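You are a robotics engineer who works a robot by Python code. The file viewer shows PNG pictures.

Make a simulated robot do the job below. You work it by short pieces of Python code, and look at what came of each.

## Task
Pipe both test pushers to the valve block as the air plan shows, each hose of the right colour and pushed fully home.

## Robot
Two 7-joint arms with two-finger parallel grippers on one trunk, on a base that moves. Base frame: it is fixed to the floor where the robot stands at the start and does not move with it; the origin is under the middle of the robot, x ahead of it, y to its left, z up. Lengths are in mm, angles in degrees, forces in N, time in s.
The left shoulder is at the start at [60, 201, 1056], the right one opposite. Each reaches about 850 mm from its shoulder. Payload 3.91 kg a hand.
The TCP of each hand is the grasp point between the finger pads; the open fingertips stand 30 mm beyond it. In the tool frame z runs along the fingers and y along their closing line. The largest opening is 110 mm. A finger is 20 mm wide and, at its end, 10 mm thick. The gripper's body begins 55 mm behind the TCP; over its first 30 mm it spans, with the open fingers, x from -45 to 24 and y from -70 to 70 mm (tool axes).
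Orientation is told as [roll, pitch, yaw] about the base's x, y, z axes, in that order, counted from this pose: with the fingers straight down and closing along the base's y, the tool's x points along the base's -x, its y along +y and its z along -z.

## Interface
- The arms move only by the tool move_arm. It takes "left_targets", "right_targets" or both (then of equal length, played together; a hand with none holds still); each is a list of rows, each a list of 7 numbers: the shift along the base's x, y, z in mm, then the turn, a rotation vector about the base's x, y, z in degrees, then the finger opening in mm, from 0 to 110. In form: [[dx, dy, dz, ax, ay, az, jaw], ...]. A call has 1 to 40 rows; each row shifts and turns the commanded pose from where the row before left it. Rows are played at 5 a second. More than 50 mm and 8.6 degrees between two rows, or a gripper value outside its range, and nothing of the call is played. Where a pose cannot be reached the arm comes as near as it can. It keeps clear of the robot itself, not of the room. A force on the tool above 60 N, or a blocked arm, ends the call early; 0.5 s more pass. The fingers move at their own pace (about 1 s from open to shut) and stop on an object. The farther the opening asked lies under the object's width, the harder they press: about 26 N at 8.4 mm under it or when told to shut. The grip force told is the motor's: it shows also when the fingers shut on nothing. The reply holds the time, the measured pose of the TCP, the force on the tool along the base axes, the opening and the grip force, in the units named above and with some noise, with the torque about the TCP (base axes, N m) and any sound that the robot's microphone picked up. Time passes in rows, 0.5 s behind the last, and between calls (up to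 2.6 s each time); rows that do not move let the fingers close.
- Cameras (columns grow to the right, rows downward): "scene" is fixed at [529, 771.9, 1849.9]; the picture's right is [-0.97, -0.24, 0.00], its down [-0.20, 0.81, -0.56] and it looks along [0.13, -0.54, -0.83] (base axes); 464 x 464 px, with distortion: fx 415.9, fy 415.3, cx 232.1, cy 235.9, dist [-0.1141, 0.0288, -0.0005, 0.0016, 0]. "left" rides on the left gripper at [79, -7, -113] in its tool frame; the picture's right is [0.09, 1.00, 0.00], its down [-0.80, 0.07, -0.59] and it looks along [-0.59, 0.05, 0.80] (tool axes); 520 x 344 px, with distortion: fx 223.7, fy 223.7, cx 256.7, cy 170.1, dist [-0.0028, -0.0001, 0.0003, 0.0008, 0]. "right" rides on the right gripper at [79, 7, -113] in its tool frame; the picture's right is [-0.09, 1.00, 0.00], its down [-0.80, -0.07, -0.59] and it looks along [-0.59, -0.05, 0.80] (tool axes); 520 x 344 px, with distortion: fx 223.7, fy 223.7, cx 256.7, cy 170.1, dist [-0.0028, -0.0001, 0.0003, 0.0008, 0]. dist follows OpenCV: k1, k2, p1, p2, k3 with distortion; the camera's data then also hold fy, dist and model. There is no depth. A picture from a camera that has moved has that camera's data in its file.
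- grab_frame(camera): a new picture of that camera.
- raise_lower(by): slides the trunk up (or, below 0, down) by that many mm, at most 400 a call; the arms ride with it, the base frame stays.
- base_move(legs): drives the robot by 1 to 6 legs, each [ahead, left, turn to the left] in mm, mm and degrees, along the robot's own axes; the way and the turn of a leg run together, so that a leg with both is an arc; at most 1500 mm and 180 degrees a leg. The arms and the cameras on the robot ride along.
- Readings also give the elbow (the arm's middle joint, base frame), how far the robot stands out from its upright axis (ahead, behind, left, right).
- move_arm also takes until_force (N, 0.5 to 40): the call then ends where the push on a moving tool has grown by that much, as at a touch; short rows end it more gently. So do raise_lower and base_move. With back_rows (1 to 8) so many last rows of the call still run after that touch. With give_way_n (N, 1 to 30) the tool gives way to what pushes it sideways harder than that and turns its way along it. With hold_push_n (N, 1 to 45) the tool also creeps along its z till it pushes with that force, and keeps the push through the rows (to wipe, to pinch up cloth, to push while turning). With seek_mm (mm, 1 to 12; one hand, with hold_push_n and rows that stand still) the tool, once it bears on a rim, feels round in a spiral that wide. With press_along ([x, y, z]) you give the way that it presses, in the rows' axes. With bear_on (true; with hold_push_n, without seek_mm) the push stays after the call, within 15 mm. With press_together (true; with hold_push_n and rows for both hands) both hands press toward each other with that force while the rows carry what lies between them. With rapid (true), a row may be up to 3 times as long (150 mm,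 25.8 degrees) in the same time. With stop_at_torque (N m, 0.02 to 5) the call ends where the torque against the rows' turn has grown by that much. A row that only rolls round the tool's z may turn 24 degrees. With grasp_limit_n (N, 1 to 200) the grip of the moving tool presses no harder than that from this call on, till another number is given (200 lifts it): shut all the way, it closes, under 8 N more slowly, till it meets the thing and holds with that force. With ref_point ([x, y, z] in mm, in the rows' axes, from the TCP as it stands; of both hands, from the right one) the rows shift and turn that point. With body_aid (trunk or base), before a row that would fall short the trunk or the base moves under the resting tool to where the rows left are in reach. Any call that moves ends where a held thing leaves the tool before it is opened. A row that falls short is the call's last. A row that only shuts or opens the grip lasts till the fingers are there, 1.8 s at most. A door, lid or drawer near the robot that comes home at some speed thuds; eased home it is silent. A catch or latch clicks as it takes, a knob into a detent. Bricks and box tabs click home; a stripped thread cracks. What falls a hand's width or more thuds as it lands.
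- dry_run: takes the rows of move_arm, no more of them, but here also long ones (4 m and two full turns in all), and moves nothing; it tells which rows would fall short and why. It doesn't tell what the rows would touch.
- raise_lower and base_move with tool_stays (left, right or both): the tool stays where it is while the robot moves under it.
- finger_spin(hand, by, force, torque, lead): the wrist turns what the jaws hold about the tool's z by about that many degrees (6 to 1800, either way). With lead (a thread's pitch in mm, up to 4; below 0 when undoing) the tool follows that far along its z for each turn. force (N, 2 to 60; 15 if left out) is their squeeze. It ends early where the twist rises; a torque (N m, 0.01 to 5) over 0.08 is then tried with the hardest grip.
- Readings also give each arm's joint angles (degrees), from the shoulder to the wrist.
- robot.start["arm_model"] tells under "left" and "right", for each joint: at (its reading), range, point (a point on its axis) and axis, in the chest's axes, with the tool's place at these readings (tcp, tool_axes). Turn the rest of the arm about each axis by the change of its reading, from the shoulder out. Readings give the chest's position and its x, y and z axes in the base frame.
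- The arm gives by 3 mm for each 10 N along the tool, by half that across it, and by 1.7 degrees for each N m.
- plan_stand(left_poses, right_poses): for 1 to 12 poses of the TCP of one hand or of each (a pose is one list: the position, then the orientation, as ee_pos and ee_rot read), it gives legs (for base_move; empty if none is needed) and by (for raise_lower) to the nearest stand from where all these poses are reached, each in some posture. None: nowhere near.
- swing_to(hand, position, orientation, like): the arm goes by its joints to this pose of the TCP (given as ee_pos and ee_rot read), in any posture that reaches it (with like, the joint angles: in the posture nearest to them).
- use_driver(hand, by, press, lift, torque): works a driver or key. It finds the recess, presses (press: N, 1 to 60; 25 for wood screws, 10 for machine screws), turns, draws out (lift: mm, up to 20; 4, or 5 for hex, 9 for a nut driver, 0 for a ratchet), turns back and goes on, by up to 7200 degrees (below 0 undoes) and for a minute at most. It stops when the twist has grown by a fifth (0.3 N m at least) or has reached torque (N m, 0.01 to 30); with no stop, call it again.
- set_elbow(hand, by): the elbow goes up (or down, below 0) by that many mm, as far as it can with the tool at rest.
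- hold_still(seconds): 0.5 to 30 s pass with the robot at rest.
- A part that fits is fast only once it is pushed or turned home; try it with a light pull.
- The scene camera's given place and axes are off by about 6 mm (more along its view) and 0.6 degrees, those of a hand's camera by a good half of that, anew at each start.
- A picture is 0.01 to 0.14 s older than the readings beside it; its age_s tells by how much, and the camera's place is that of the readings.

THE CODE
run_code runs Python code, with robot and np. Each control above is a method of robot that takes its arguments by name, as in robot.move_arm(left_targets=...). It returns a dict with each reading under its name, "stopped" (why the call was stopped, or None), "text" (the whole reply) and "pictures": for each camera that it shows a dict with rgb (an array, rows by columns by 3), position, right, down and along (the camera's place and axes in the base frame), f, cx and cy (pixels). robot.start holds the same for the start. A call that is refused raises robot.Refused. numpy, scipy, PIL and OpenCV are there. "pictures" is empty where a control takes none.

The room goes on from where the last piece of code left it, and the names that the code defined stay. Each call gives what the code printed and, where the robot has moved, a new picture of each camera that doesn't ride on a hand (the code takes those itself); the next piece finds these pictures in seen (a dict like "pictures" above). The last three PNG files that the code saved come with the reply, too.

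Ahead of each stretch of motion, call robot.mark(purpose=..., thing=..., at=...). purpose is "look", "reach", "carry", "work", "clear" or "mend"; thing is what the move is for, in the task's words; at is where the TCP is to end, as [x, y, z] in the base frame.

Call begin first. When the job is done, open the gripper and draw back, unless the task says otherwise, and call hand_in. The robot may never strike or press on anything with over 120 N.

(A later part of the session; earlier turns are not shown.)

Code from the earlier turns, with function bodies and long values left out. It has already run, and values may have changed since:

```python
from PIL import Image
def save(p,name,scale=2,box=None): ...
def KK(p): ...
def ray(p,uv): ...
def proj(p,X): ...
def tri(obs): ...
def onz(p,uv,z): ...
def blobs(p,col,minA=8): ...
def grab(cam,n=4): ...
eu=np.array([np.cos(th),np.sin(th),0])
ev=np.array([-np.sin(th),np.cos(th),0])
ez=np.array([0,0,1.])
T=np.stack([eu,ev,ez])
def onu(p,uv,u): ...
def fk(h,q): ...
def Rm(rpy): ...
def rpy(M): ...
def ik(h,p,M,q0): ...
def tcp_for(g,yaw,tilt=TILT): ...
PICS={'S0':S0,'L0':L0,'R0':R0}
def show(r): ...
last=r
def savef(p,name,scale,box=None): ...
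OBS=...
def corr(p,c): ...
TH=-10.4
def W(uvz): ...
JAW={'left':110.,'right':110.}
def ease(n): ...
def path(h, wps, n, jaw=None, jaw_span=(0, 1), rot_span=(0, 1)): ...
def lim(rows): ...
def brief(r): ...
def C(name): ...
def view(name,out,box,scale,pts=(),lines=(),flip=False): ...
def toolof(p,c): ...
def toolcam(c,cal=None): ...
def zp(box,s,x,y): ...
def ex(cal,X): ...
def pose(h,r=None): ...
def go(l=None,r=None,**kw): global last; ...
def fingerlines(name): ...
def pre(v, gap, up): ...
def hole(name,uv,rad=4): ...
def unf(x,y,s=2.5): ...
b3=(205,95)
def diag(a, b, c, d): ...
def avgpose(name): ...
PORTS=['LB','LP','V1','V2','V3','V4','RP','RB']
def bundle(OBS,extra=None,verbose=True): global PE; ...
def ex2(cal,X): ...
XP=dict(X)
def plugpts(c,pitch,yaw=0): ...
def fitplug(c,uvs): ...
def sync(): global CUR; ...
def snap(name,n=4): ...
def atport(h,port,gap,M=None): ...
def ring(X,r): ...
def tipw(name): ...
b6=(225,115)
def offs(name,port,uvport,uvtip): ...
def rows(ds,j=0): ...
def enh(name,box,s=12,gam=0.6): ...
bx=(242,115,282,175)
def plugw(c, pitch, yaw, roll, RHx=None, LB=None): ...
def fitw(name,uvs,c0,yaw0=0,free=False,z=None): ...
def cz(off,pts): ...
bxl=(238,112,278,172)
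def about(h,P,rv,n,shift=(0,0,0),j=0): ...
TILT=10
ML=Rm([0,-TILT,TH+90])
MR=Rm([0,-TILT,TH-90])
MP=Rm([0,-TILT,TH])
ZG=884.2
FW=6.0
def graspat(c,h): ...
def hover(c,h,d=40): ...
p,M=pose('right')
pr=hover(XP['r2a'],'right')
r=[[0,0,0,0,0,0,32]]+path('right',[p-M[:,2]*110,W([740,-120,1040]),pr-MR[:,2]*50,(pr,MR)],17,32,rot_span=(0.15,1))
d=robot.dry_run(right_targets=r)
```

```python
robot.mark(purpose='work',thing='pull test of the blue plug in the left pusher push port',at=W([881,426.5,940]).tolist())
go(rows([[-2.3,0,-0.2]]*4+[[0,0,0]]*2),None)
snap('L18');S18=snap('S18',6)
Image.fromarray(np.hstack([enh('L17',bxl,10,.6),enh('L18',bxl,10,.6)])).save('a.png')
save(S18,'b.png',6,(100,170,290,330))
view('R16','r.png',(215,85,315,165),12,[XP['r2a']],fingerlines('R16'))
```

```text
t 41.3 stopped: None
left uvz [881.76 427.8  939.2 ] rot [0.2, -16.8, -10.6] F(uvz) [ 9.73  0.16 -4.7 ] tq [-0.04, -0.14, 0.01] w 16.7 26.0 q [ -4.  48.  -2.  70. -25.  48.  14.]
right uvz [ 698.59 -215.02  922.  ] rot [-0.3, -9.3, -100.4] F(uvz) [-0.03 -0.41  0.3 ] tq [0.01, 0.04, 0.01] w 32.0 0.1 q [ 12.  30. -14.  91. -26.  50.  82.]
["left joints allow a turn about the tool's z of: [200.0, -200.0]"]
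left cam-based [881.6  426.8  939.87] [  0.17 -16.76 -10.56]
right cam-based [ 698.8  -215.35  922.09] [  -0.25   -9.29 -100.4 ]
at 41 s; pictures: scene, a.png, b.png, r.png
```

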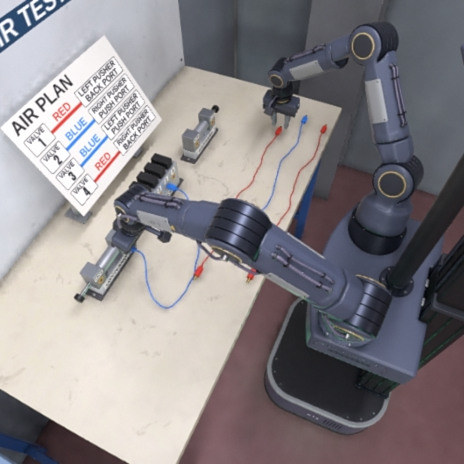

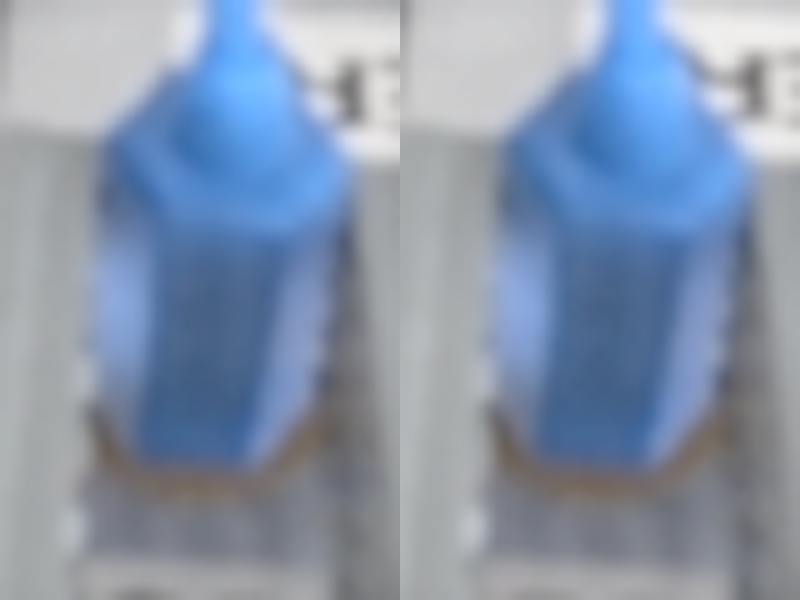

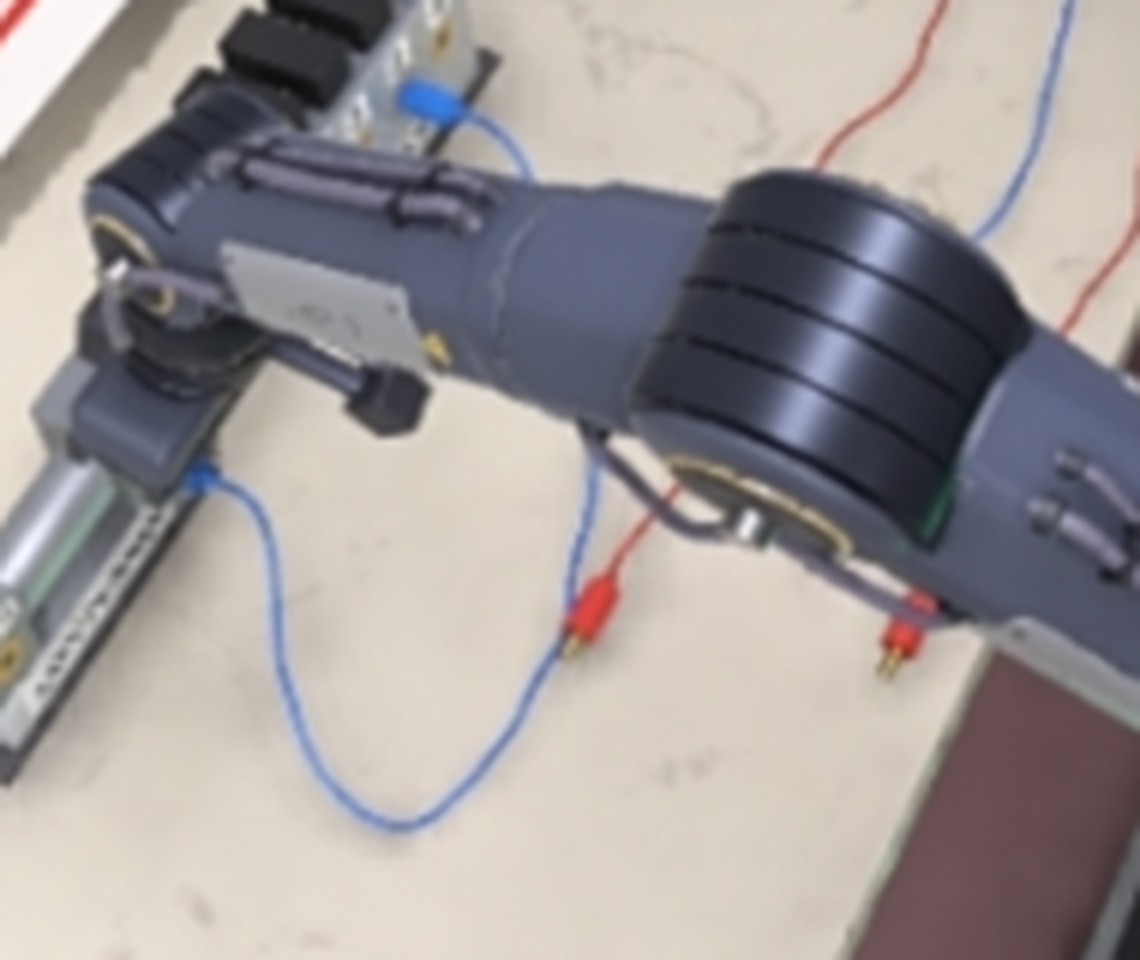

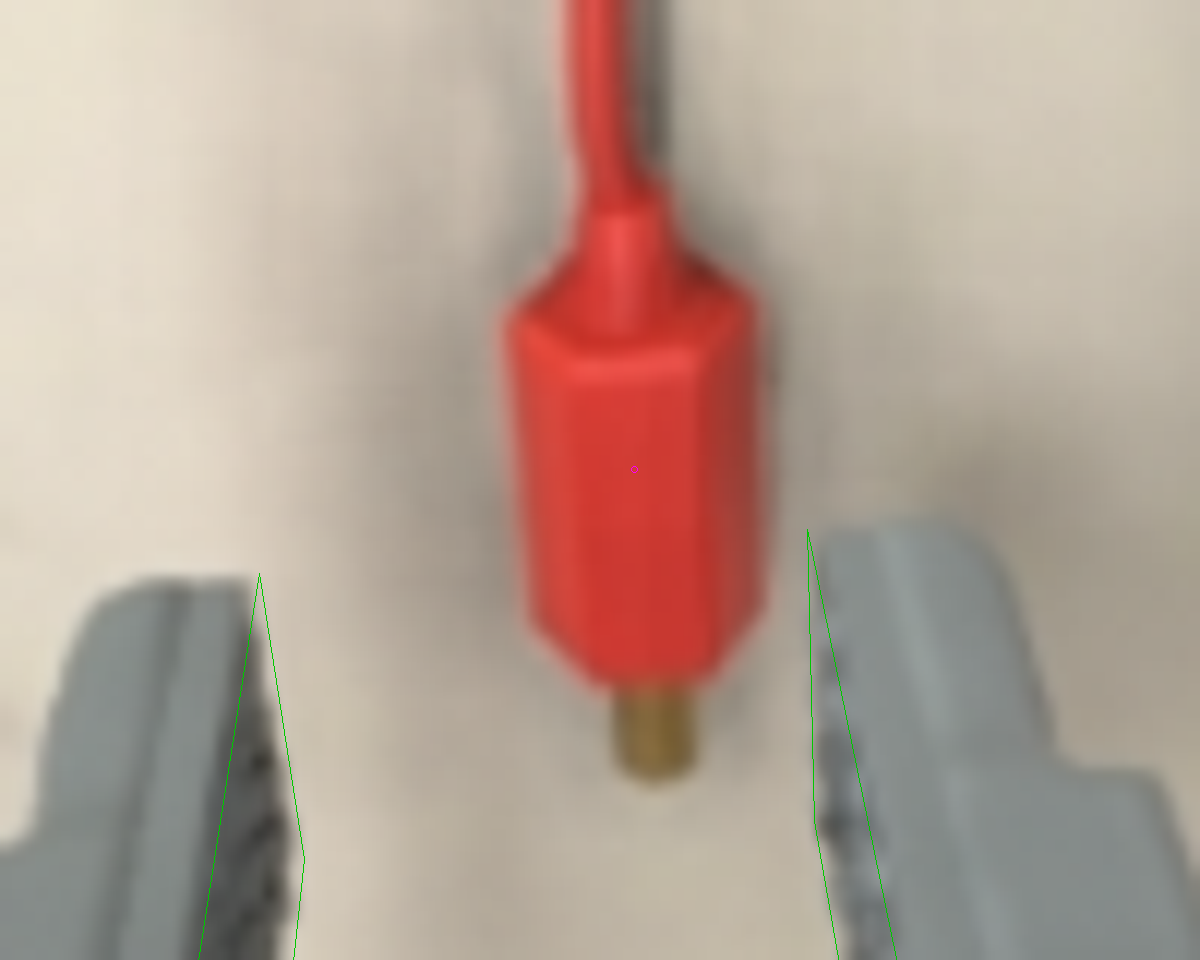

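```python
def unload(h):
    # where the hand will stand once its grip lets go (the arm gives under load)
    F=np.array(last[h+'_ft_force']);p,M=CUR[h]
    CUR[h]=(p-F*0.38,M)
unload('left');p,M=pose('left');pl=hover(XP['r2b'],'left')
JAW['left']=32
l=[[0,0,0,0,0,0,32]]+path('left',[p-M[:,2]*110,pl-ML[:,2]*110,(pl,ML)],16,32,rot_span=(0.1,1))
print(lim(l));d=robot.dry_run(left_targets=l);print(d['text'])
if 'every row' in d['text']:
    robot.mark(purpose='reach',thing='red hose, left plug',at=pl.tolist())
    go(l,None);print(T@pl)
    snap('L19');savef(PICS['L19'],'a.png',2)
    view('L19','l.png',(215,85,315,165),12,[XP['r2b']],fingerlines('L19'))
```

```text
(np.float64(21.8), np.float64(8.1))
every row is in reach
t 47.2 stopped: None
left uvz [702.81 375.24 921.8 ] rot [0.2, -10.0, 79.3] F(uvz) [ 0.27  0.76 -0.8 ] tq [-0.01, -0.02, -0.01] w 31.3 0.1 q [-33.  41. -27.  99. -16.  50. 111.]
right uvz [ 698.12 -215.21  921.9 ] rot [-0.1, -9.2, -100.3] F(uvz) [ 0.1   1.14 -0.1 ] tq [0.02, 0.0, 0.01] w 32.0 0.1 q [ 12.  30. -14.  91. -26.  50.  82.]
["left joints allow a turn about the tool's z of: [320.0, -120.0]"]
left cam-based [702.89 375.01 922.05] [  0.24 -10.05  79.32]
right cam-based [ 697.89 -216.11  921.95] [  -0.17   -9.27 -100.37]
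[703.51 373.59 923.59]
at 47 s; pictures: scene, a.png, l.png
```

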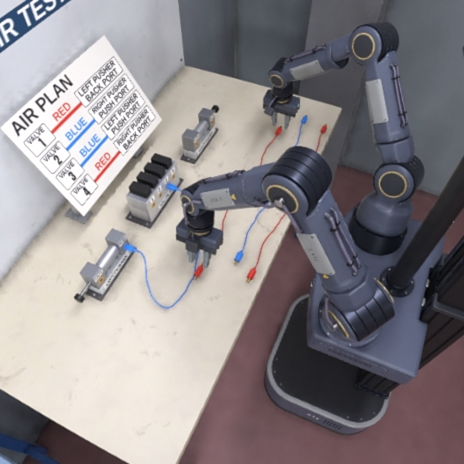

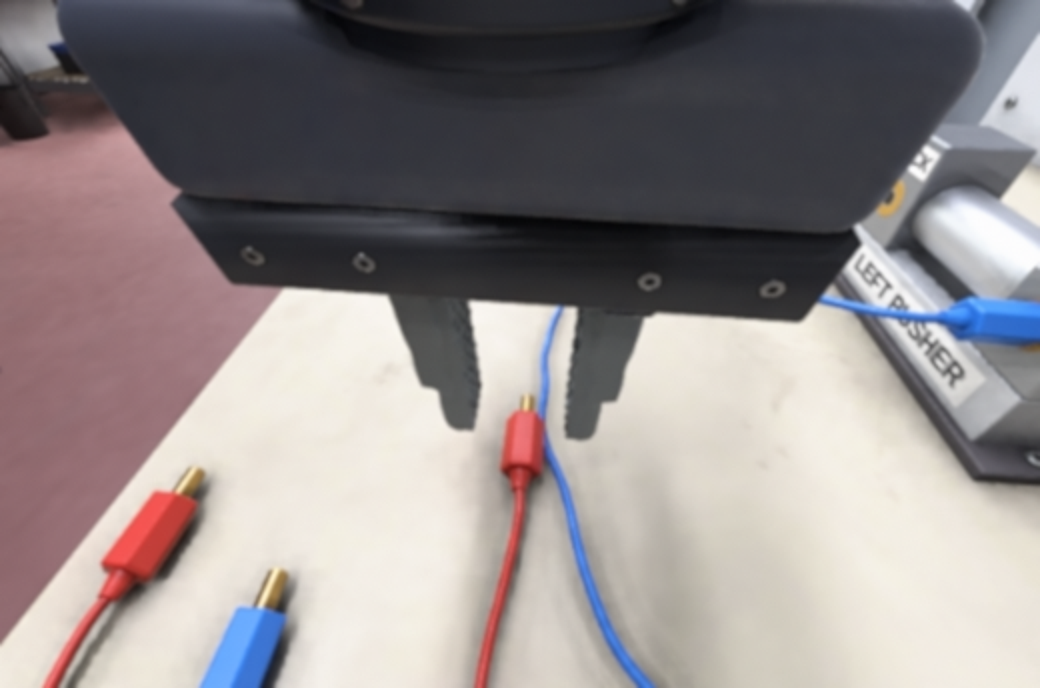

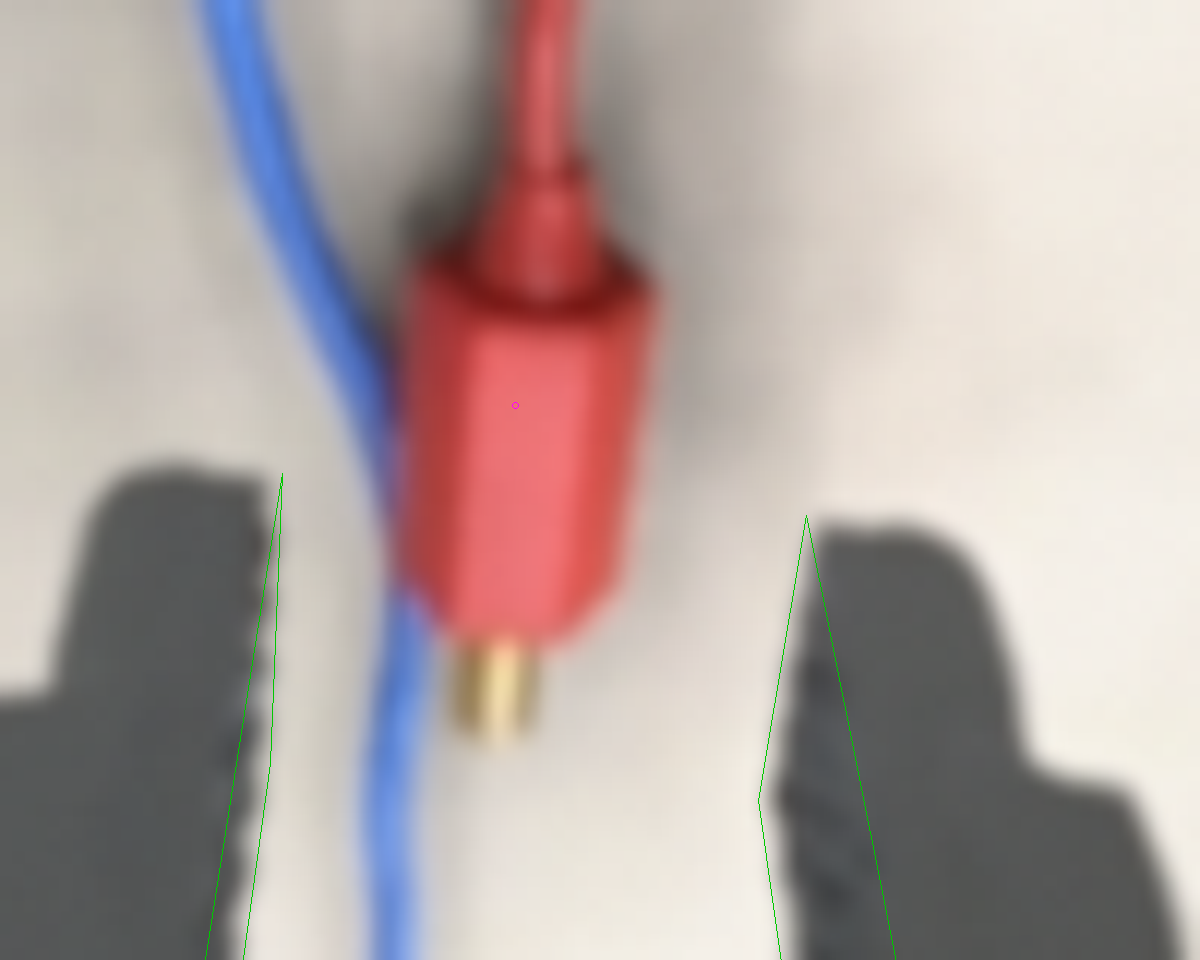

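```python
b7=(215,85)
xr=fitw('R16',[zp(b7,12,*a) for a in[(505,322),(572,372),(700,362),(760,303),(530,618),(595,688),(713,680),(768,605)]],XP['r2a'],-90,True,857.3)
xl=fitw('L19',[zp(b7,12,*a) for a in[(412,272),(470,322),(598,333),(662,295),(398,570),(448,637),(562,645),(622,590)]],XP['r2b'],90,True,857.3)
gl=graspat(xl[:3],'left');gr=graspat(xr[:3],'right');gl[2]=887.3;gr[2]=880.0
print(T@gl,T@gr)
l=path('left',[(gl,ML)],5,27);r=path('right',[gr+W([0,3,18]),(gr,MR)],5,32)
robot.mark(purpose='reach',thing='red hose (both plugs)',at=gl.tolist())
go(l,r,until_force=3)
snap('L20');snap('R20')
view('L20','l.png',(205,95,315,190),10,[xl[:3]],fingerlines('L20'))
view('R20','r.png',(205,95,315,190),10,[xr[:3]],fingerlines('R20'))
```

```text
R16 c [ 705.12 -228.3   857.3 ] pitch,yaw,roll [  0.   -90.23   0.03   8.75  25.97] cost 2.2 tip [ 705.01 -255.3   857.3 ] tool [-2.16  7.1  65.94]
L19 c [702.88 389.05 857.3 ] pitch,yaw,roll [ 0.01 90.32  0.06  8.57 26.24] cost 3.8 tip [702.73 416.05 857.3 ] tool [-2.52 -0.2  66.21]
[702.88 383.05 887.3 ] [ 705.12 -222.3   880.  ]
t 49.8 stopped: stopped in row 5 (right hand): the force on the tool changed by as much as was asked; the commanded pose now lies on the row's line, as far along as the tool got
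left uvz [703.98 382.16 887.8 ] rot [-0.1, -10.1, 79.8] F(uvz) [-0.08 -0.12  0.1 ] tq [-0.01, 0.01, -0.01] w 27.8 0.0 q [-31.  45. -27. 100. -16.  45. 112.]
right uvz [ 705.2  -221.13  880.6 ] rot [0.0, -9.5, -100.3] F(uvz) [0.96 0.89 0.4 ] tq [-0.02, -0.03, -0.02] w 32.1 0.0 q [ 14.  36. -15.  90. -26.  45.  83.]
["left joints allow a turn about the tool's z of: [320.0, -120.0]", "right joints allow a turn about the tool's z of: [150.0, -280.0]", "stopped in row 5 (right hand): the force on the tool changed by as much as was asked; the commanded pose now lies on the row's line, as far along as the tool got"]
left cam-based [703.86 382.29 887.94] [ -0.13 -10.08  79.81]
right cam-based [ 705.5  -221.94  880.44] [  -0.01   -9.57 -100.37]
at 50 s; pictures: scene, l.png, r.png
```

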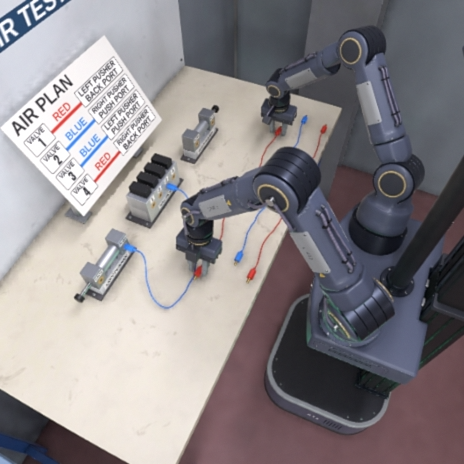

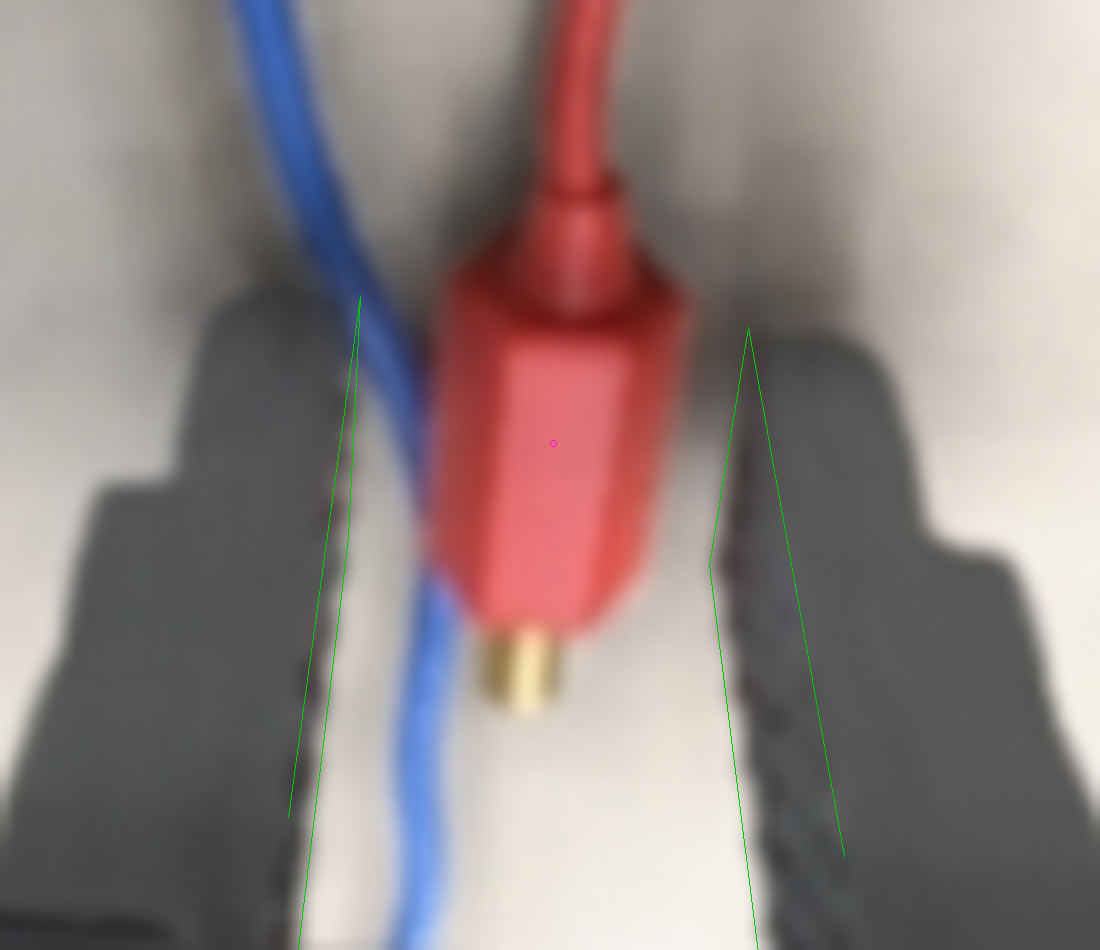

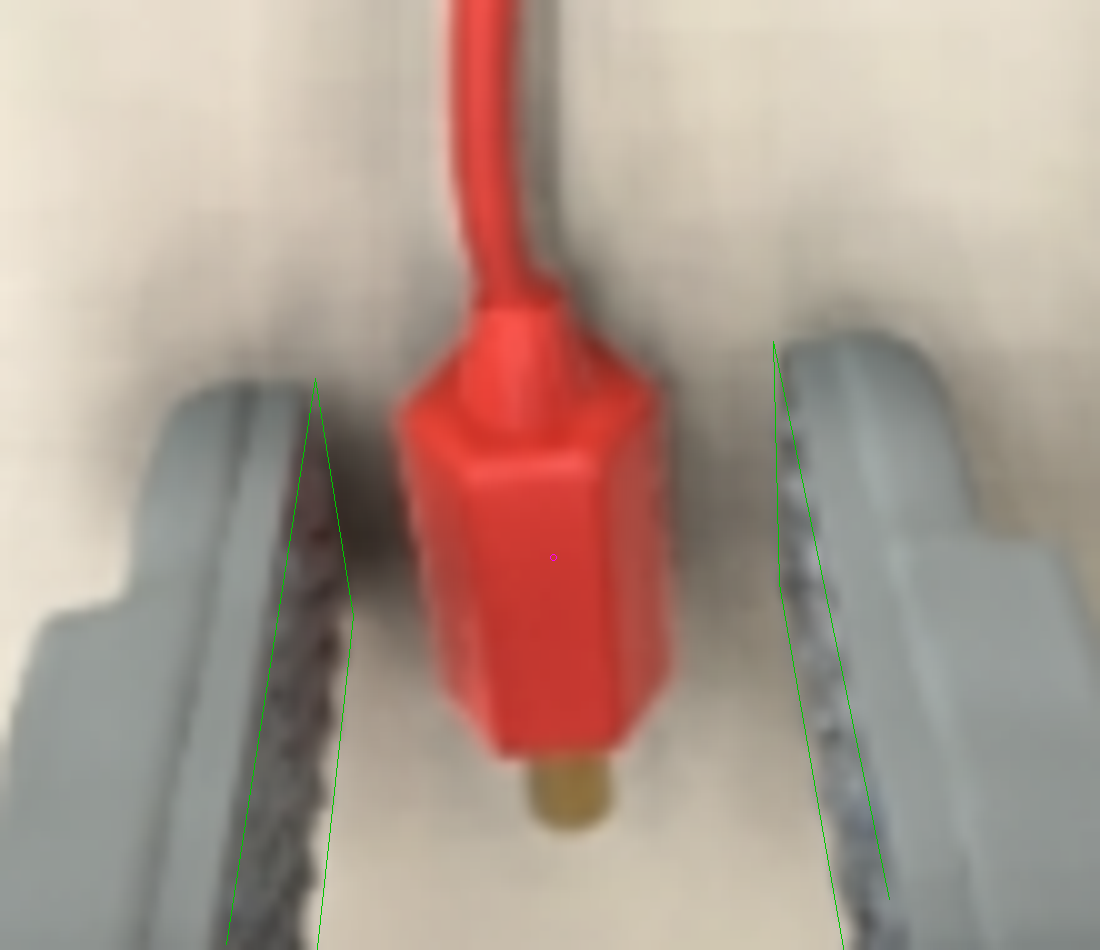

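```python
ZG=881.3
robot.mark(purpose='reach',thing='red hose (both plugs), left one slid clear of the blue hose',at=W([683,382,ZG]).tolist())
l=rows([[-2.5,0,-2.5],[-6,0,0],[-6,0,0],[-4.5,0,-1.2],[-1.5,0,-2.8]],27)
r=rows([[0,0,0.7]],32)+rows([[0,0,0]]*4,0)
r[1][2]=0.01
go(l,r)
snap('L21');snap('R21')
view('L21','l.png',(205,95,315,190),10,[],fingerlines('L21'))
view('R21','r.png',(205,95,315,190),10,[],fingerlines('R21'))
```

```text
t 51.6 stopped: None
left uvz [683.2  380.69 884.3 ] rot [-0.4, -10.1, 79.9] F(uvz) [ 1.57 -0.22  4.4 ] tq [0.0, -0.15, -0.02] w 27.8 0.3 q [-33.  44. -28. 105. -16.  41. 113.]
right uvz [ 705.56 -219.74  881.8 ] rot [0.0, -9.5, -100.3] F(uvz) [ 0.05 -0.8  -0.2 ] tq [-0.02, -0.04, -0.01] w 16.5 26.4 q [ 13.  36. -15.  90. -26.  45.  83.]
["left joints allow a turn about the tool's z of: [320.0, -120.0]", "right joints allow a turn about the tool's z of: [150.0, -280.0]"]
left cam-based [683.36 380.68 884.78] [ -0.48 -10.06  79.91]
right cam-based [ 705.72 -220.09  881.52] [  -0.06   -9.55 -100.32]
at 52 s; pictures: scene, l.png, r.png
```

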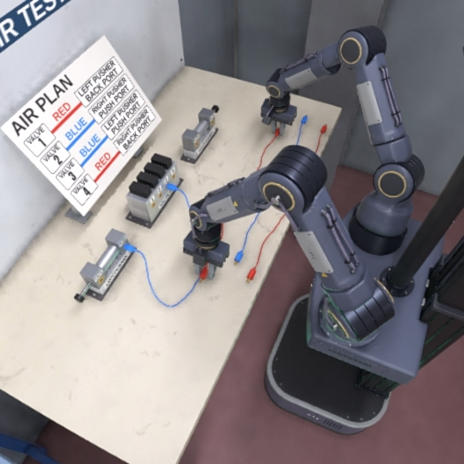

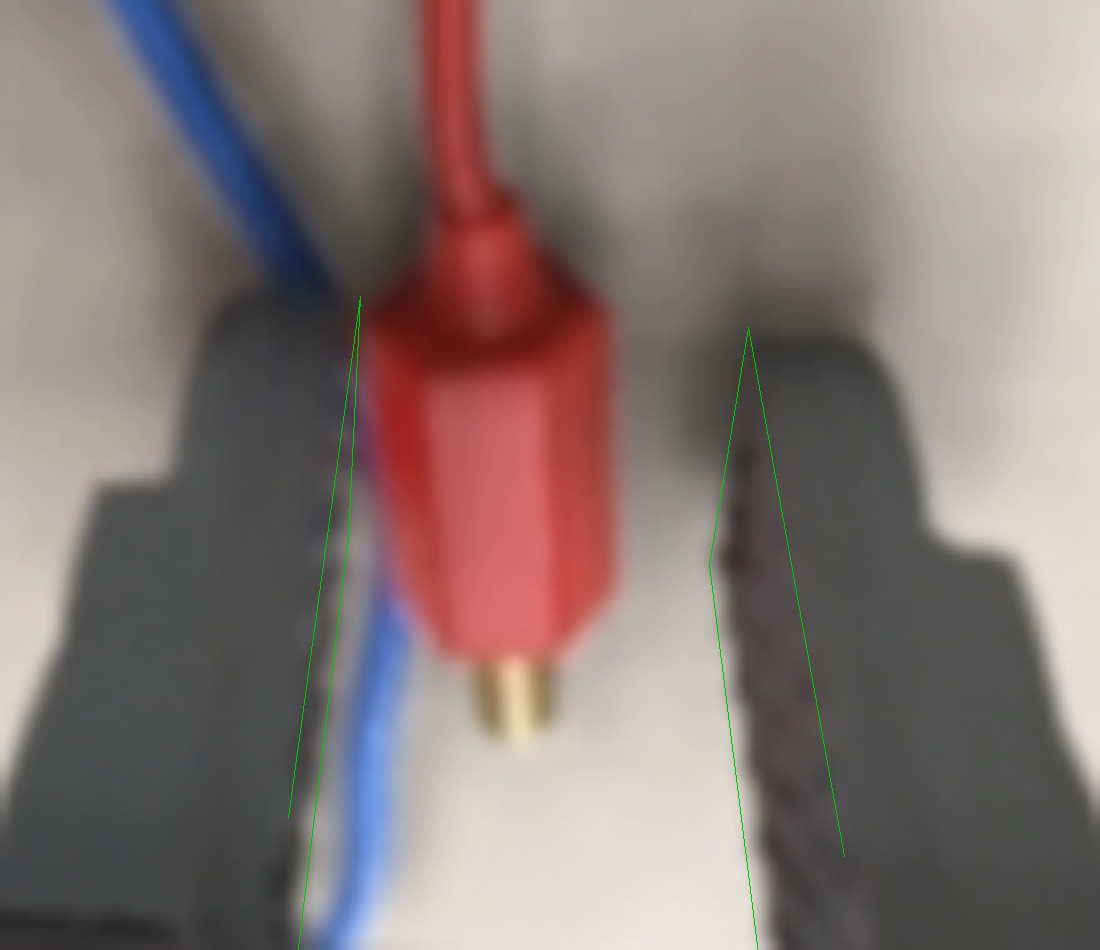

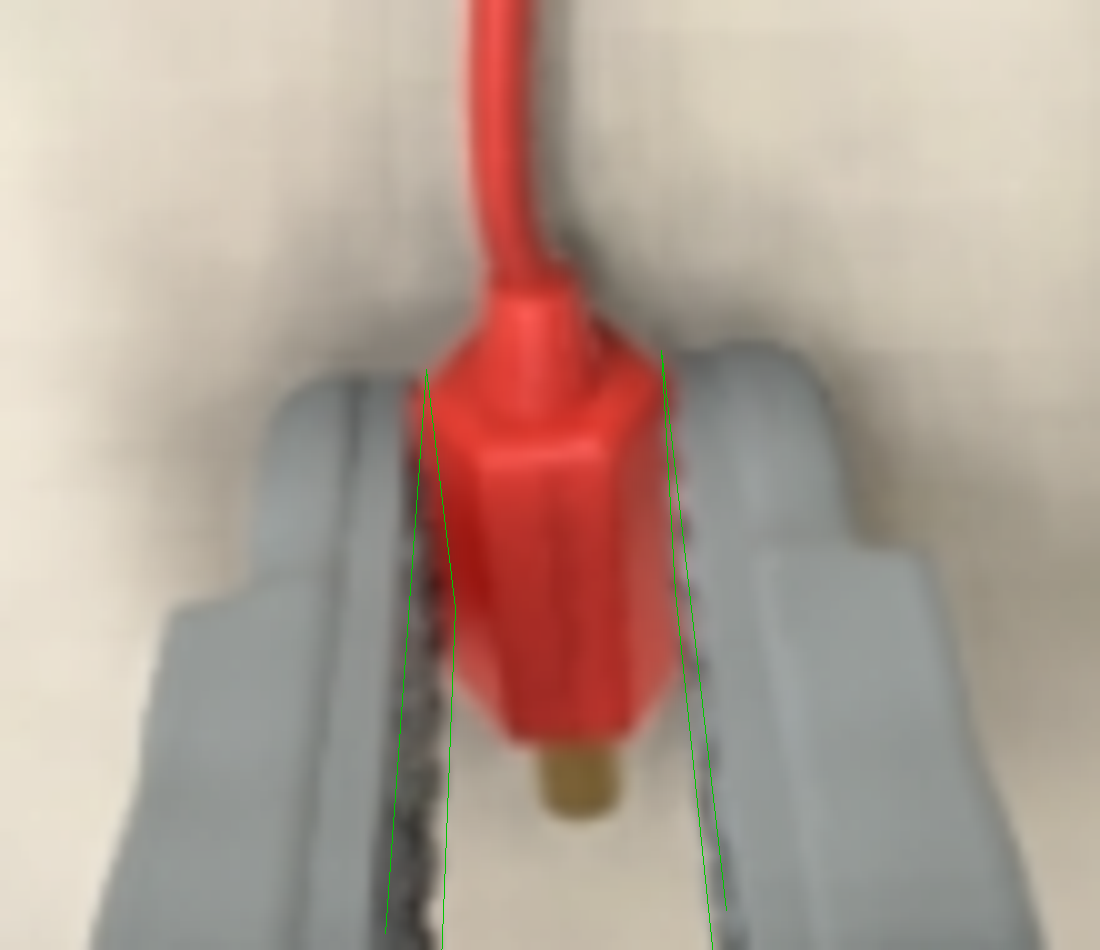

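```python
go(rows([[0,0,0]],0),None)
snap('L22')
view('L22','l.png',(205,95,315,190),10,[],fingerlines('L22'))
```

```text
t 52.4 stopped: None
left uvz [683.5  380.74 883.8 ] rot [-0.4, -9.8, 79.9] F(uvz) [ 2.18 -0.82  3.4 ] tq [-0.05, -0.12, 0.01] w 16.5 25.9 q [-32.  44. -28. 105. -16.  42. 113.]
right uvz [ 705.44 -219.66  881.8 ] rot [-0.1, -9.5, -100.3] F(uvz) [-0.01  0.61  0.3 ] tq [-0.02, 0.02, -0.02] w 16.5 25.6 q [ 13.  36. -15.  90. -26.  45.  83.]
["left joints allow a turn about the tool's z of: [320.0, -120.0]"]
left cam-based [683.52 381.07 884.67] [-0.39 -9.84 79.87]
right cam-based [ 705.65 -220.01  881.47] [  -0.12   -9.53 -100.31]
at 52 s; pictures: scene, l.png
```

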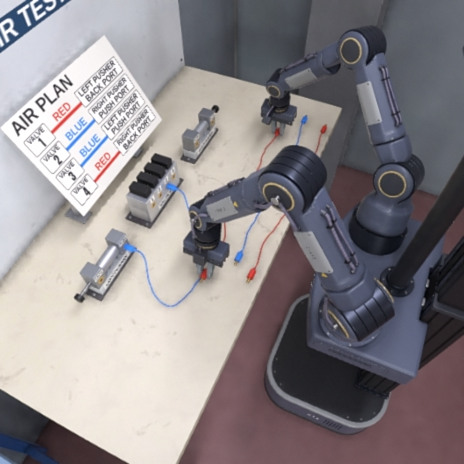

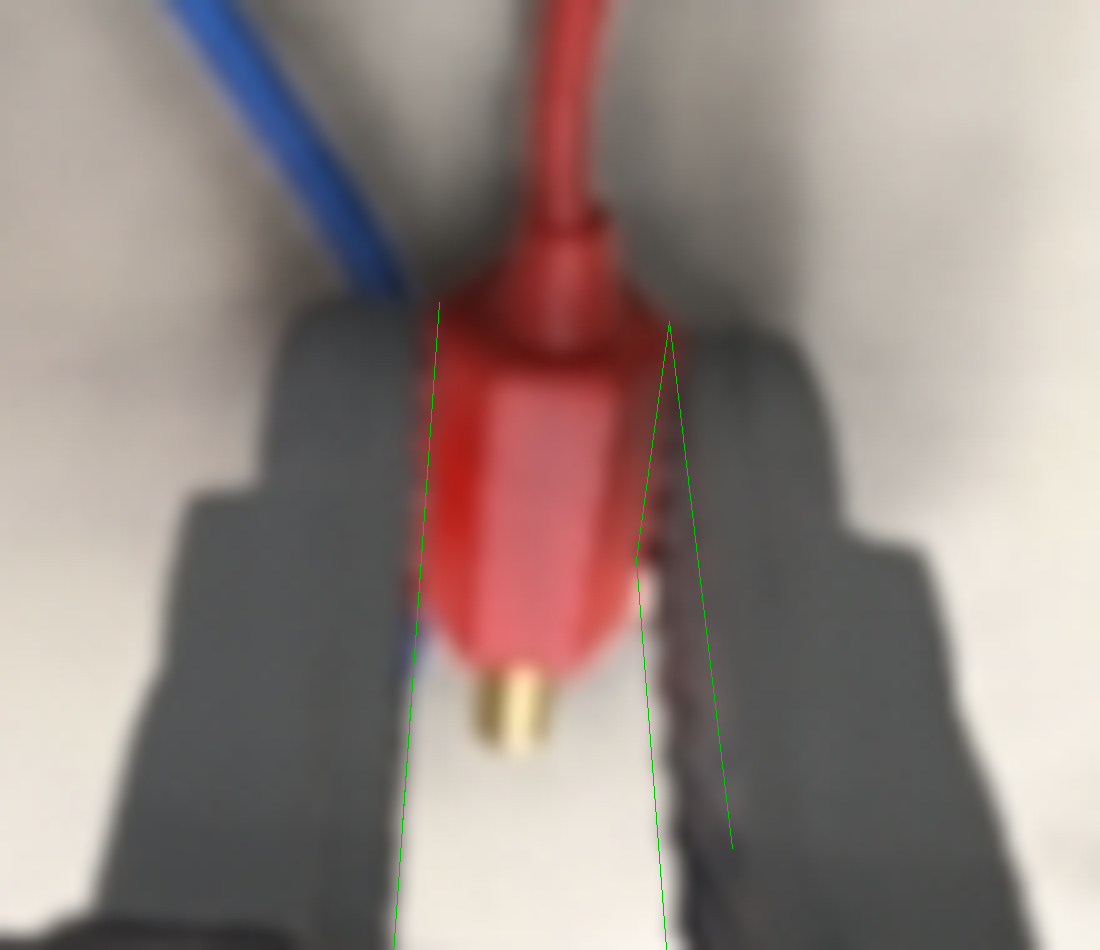

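```python
ZA=857.0
def inhand(name,pts,yaw,box=b3,s=10):
    x=fitw(name,[zp(box,s,*a) for a in pts],toolof(PICS[name],name[0])[0]-ez*25,yaw,True,ZA)
    p,M=toolof(PICS[name],name[0]);f=-M[:,0].copy();f[2]=0;f/=np.linalg.norm(f)
    c=M.T@(x[:3]-p);c[1]=0
    return c,M.T@f
cr,fr=inhand('R21',[(413,395),(478,455),(608,443),(678,378),(452,678),(513,743),(632,738),(688,662)],-90)
cl,fl=inhand('L22',[(425,315),(492,372),(622,385),(685,340),(410,590),(470,667),(585,676),(645,603)],90)
for dz in(3.5,2.8):print('nipple',-(T@(onz(C('R16'),zp(b7,12,655,790),857.3+dz)-xr[:3]))[1]-13)
print(cr,fr,cl,fl)
LT=13.1+15
TIP={'left':cl+fl*LT,'right':cr+fr*LT}
pl=atport('left','LB',7)+ez*0.5;pr=atport('right','V1',7)+ez*0.5;print(T@pl,T@pr)
CUR['left']=(CUR['left'][0]+W([0,1,-2.8]),CUR['left'][1])
l=path('left',[W([684,381,1010]),W([740,520,1060]),pl+W([-75,0,40]),(pl,MP)],22,rot_span=(0.12,0.9))
r=path('right',[W([706,-210,1030]),W([740,200,1100]),pr+W([-75,0,70]),(pr,MP)],22,rot_span=(0.12,0.9))
def trace(h,rw):
    p=pose(h)[0];return np.array([T@(p+x) for x in np.cumsum(np.array(rw)[:,:3],0)])
tl,tr=trace('left',l),trace('right',r)
print(np.c_[tl,tr,np.linalg.norm(tl-tr,axis=1)].round())
print(lim(l),lim(r));d=robot.dry_run(left_targets=l,right_targets=r);print(d['text'])
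```

```text
R21 c [ 705.69 -225.49  857.  ] pitch,yaw,roll [  0.01 -90.18   0.05   8.72  26.64] cost 2.7 tip [ 705.6  -252.49  857.  ] tool [-1.25 -0.01 25.07]
L22 c [683.54 387.62 857.  ] pitch,yaw,roll [ 0.01 90.9  -0.01  8.97 26.43] cost 7.9 tip [683.11 414.61 857.  ] tool [-1.72  0.15 28.39]
nipple 14.132145949437529
nipple 14.738260756108438
[-1.25  0.   25.07] [-0.99  0.    0.17] [-1.72  0.   28.39] [-0.99  0.    0.17]
[865.37 540.88 937.07] [867.23 269.9  933.83]
[[ 684.  382.  890.  706. -218.  895.  600.]
 [ 684.  383.  900.  706. -211.  912.  595.]
 [ 685.  385.  912.  707. -199.  930.  585.]
 [ 686.  388.  925.  709. -182.  949.  571.]
 [ 689.  393.  940.  711. -160.  966.  554.]
 [ 692.  401.  955.  714. -133.  982.  535.]
 [ 697.  411.  969.  718. -103.  996.  515.]
 [ 704.  423.  983.  722.  -71. 1008.  495.]
 [ 712.  438.  994.  727.  -36. 1018.  475.]
 [ 722.  454. 1002.  732.   -1. 1026.  455.]
 [ 733.  471. 1007.  739.   36. 1031.  435.]
 [ 746.  487. 1008.  746.   73. 1034.  415.]
 [ 760.  502. 1005.  754.  109. 1034.  394.]
 [ 774.  514.  998.  763.  143. 1031.  372.]
 [ 789.  523.  989.  774.  176. 1025.  350.]
 [ 803.  530.  980.  786.  205. 1016.  327.]
 [ 816.  535.  970.  800.  230. 1003.  307.]
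 [ 829.  538.  961.  815.  249.  988.  291.]
 [ 840.  540.  953.  830.  261.  972.  280.]
 [ 850.  540.  946.  845.  267.  956.  274.]
 [ 859.  541.  941.  857.  269.  943.  271.]
 [ 865.  541.  937.  867.  270.  934.  271.]]
(np.float64(20.7), np.float64(6.8)) (np.float64(37.4), np.float64(6.8))
every row is in reach
at 52 s; pictures: scene
```

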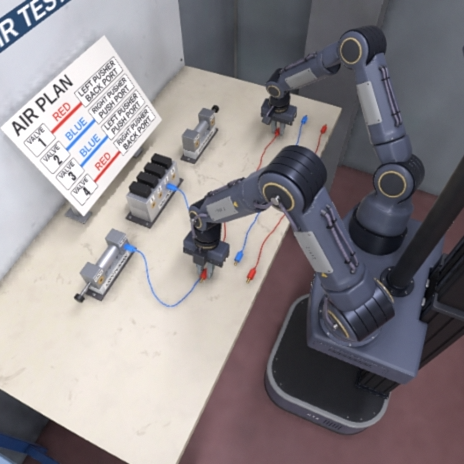

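```python
robot.mark(purpose='carry',thing='red hose to valve 1 and left pusher back port',at=pl.tolist())
go(l,r)
snap('L23');snap('R23')
bl=(238,112,278,192);br=(242,115,282,195)
Image.fromarray(np.hstack([enh('L22',bl,10,1),enh('L23',bl,10,.6),enh('R21',br,10,1.2),enh('R23',br,10,.7)])).save('a.png')
savef(PICS['L23'],'l.png',2);savef(PICS['R23'],'r.png',2)
```

```text
t 58.0 stopped: None
left uvz [865.41 540.71 938.  ] rot [0.1, -9.9, -10.2] F(uvz) [-0.3  -0.05 -0.8 ] tq [-0.01, -0.01, 0.03] w 16.6 26.1 q [  6.  48.  -6.  63. -17.  57.  -4.]
right uvz [866.67 269.07 935.7 ] rot [0.1, -10.6, -10.8] F(uvz) [-0.8  -0.05 -0.6 ] tq [-0.02, 0.0, -0.01] w 16.5 25.6 q [-22.  69.  11.  47. -36.  68.  40.]
["left joints allow a turn about the tool's z of: [180.0, -200.0]", "right joints allow a turn about the tool's z of: [150.0, -220.0]"]
left cam-based [865.33 540.67 938.03] [  0.07  -9.91 -10.17]
right cam-based [866.66 268.26 935.6 ] [  0.06 -10.6  -10.84]
at 58 s; pictures: scene, a.png, l.png, r.png
```

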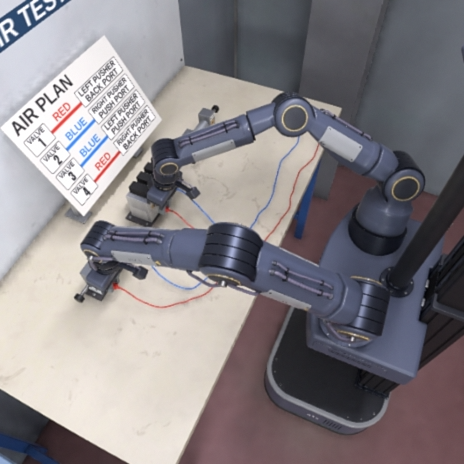

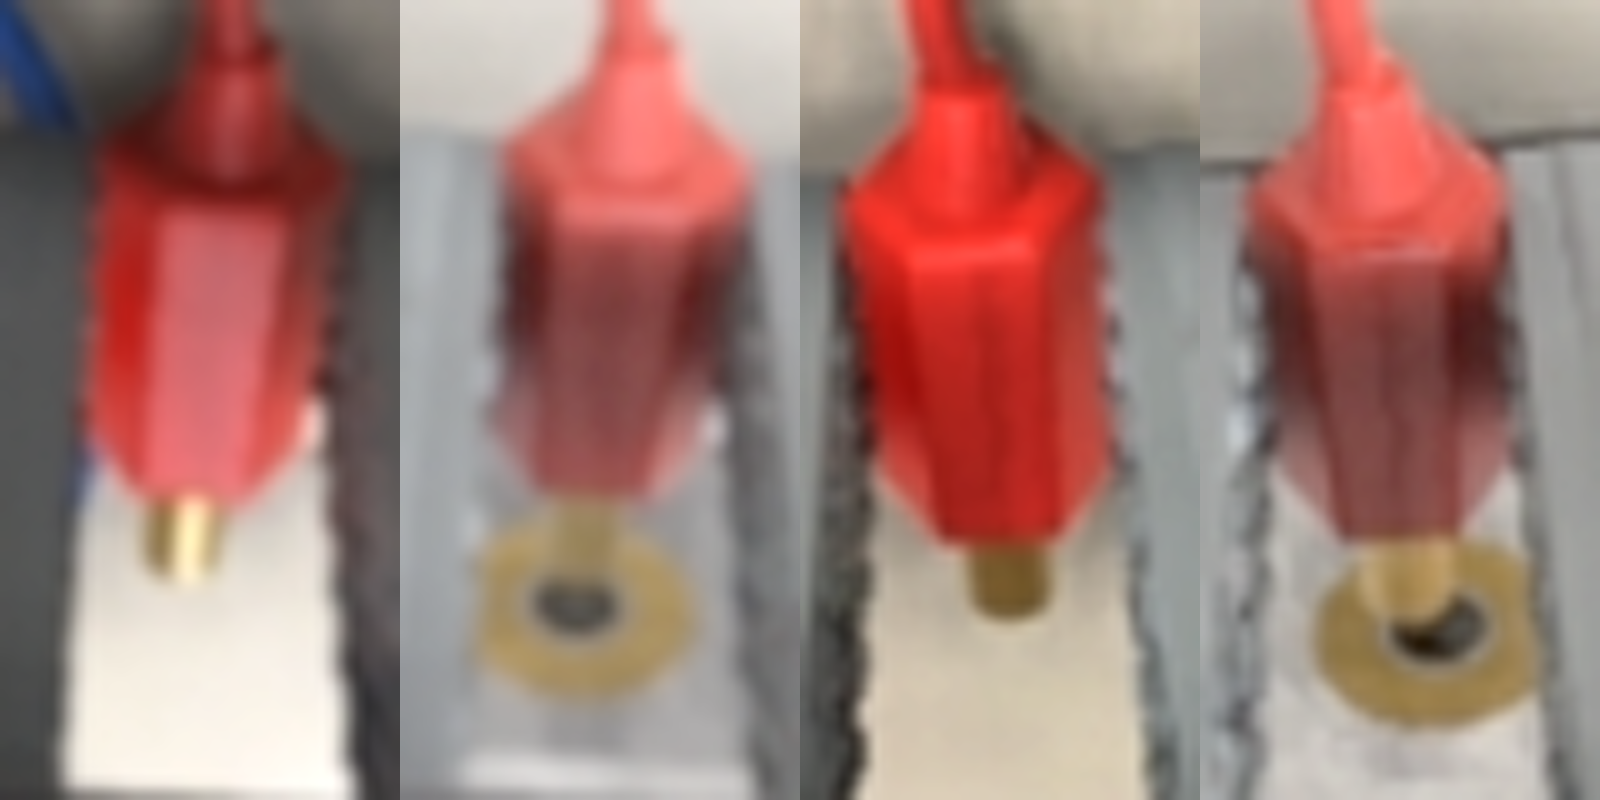

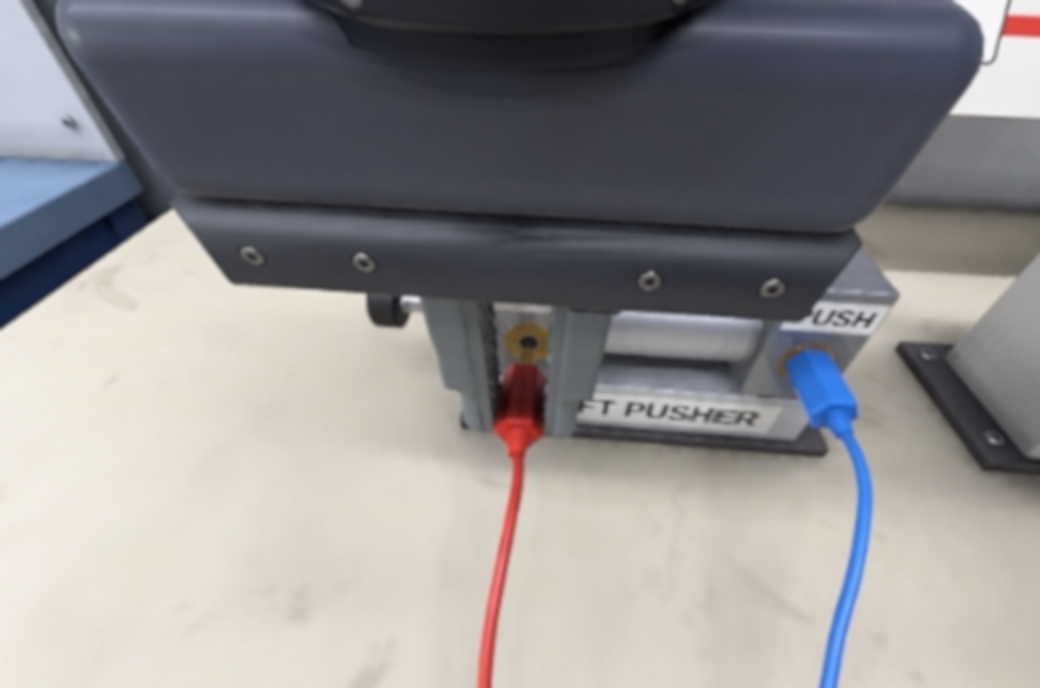

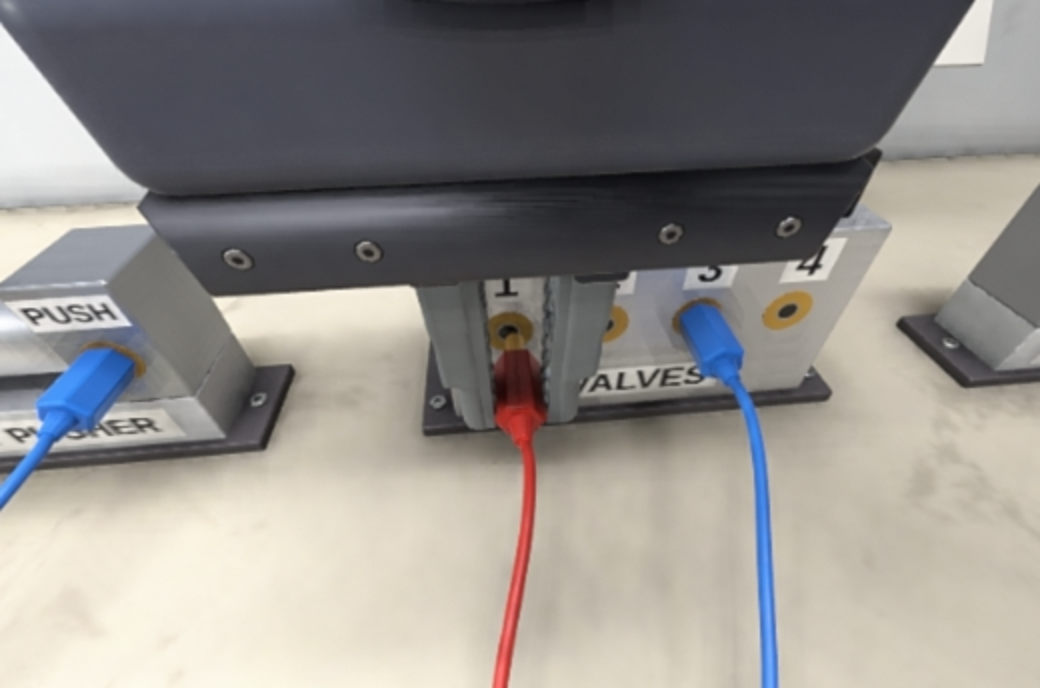

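```python
OBS['V4']['R23']=hole('R23',unf(787,311,2),5);OBS['V1']['R23']=zp(br,10,238,630);OBS['LB']['L23']=zp(bl,10,177,603)
OBS['LP']['L14']=zp(b6,12,372,594);OBS['V3']['R6']=zp(b6,12,466,652);OBS['LP']['L6']=zp(b6,12,368,618)
cal,X=bundle(OBS,ex2,verbose=False)
for n in PORTS:print(n,T@X[n])
print({k:v.round(2).tolist() for k,v in cal.items()});CAL={k:v.copy() for k,v in cal.items()}
for n in PORTS:XP[n]=X[n]
for n,port,a,b in(('L23','LB',zp(bl,10,177,603),zp(bl,10,183,555)),('R23','V1',zp(br,10,238,630),zp(br,10,209,592))):
    print(n,offs(n,port,a,b),offs(n,port,a,proj(C(n),tipw(n))[0]),T@(XP[port]-tipw(n)))
```

```text
LB [906.69 541.14 909.33]
LP [907.33 426.2  909.32]
V1 [907.62 270.27 909.46]
V2 [907.57 230.09 909.47]
V3 [907.51 189.89 909.47]
V4 [907.44 149.68 909.46]
RP [907.4   -4.64 910.49]
RB [ 908.08 -119.93  910.49]
{'S': [-2.02, -3.84, -1.56, 0.27, -0.39, -0.04], 'L': [-1.45, 1.9, -3.57, -0.07, -0.01, -0.05], 'R': [-2.69, -2.04, -0.12, -0.04, 0.1, 0.05]}
L23 [ 6.68  0.06 -0.76] [ 6.68  0.35 -1.5 ] [ 6.68  0.26 -1.06]
R23 [ 7.02  1.97 -1.83] [ 7.02  1.69 -2.88] [ 7.02  2.24 -2.23]
at 58 s; pictures: none, as the robot has not moved
```

```python
robot.mark(purpose='work',thing='red hose plugs up to valve 1 and left pusher back port',at=W([871,270.5,934.5]).tolist())
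go(about('left',tipw('L23'),ev*0.3,2,(4,0.15,-0.2)),about('right',tipw('R23'),ev*1.1+ez*0.4,2,(4,1.9,-1.5)))
robot.mark(purpose='work',thing='red hose plug into valve 1',at=W([888,270.5,934.5]).tolist())
go(None,rows([[0,0,0]]*8),hold_push_n=9,press_along=eu.tolist())
snap('R24');snap('L24')
Image.fromarray(np.hstack([enh('L24',bl,10,.6),enh('R23',br,10,.7),enh('R24',br,10,.7)])).save('a.png')
```

```text
t 58.7 stopped: None
left uvz [868.44 541.36 936.7 ] rot [0.1, -9.9, -10.2] F(uvz) [ 0.22  0.45 -0.1 ] tq [-0.01, 0.01, 0.0] w 16.6 26.0 q [  6.  48.  -5.  61. -16.  58.  -4.]
right uvz [871.42 271.98 935.3 ] rot [0.0, -9.1, -10.3] F(uvz) [-0.5 -0.6  0.4] tq [-0.03, 0.02, -0.05] w 16.5 25.8 q [-22.  71.  11.  42. -35.  71.  37.]
["left joints allow a turn about the tool's z of: [180.0, -200.0]", "right joints allow a turn about the tool's z of: [150.0, -210.0]"]
left cam-based [868.24 541.42 936.82] [  0.12  -9.93 -10.19]
right cam-based [872.44 271.61 934.98] [ -0.04  -9.18 -10.32]
t 60.5 stopped: None
left uvz [867.81 541.45 937.3 ] rot [0.1, -10.0, -10.2] F(uvz) [-0.32 -0.47  0.1 ] tq [-0.02, 0.02, 0.02] w 16.5 25.5 q [  6.  48.  -5.  61. -16.  58.  -4.]
right uvz [879.34 271.5  936.2 ] rot [-0.1, -9.1, -10.4] F(uvz) [-5.73 -2.58  3.7 ] tq [-0.02, 0.05, -0.02] w 16.5 26.1 q [-22.  73.  11.  38. -35.  73.  36.]
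["right joints allow a turn about the tool's z of: [150.0, -210.0]"]
left cam-based [868.39 541.42 937.66] [  0.1   -9.98 -10.15]
right cam-based [879.79 271.12 936.33] [ -0.13  -9.15 -10.46]
at 61 s; pictures: scene, a.png
```

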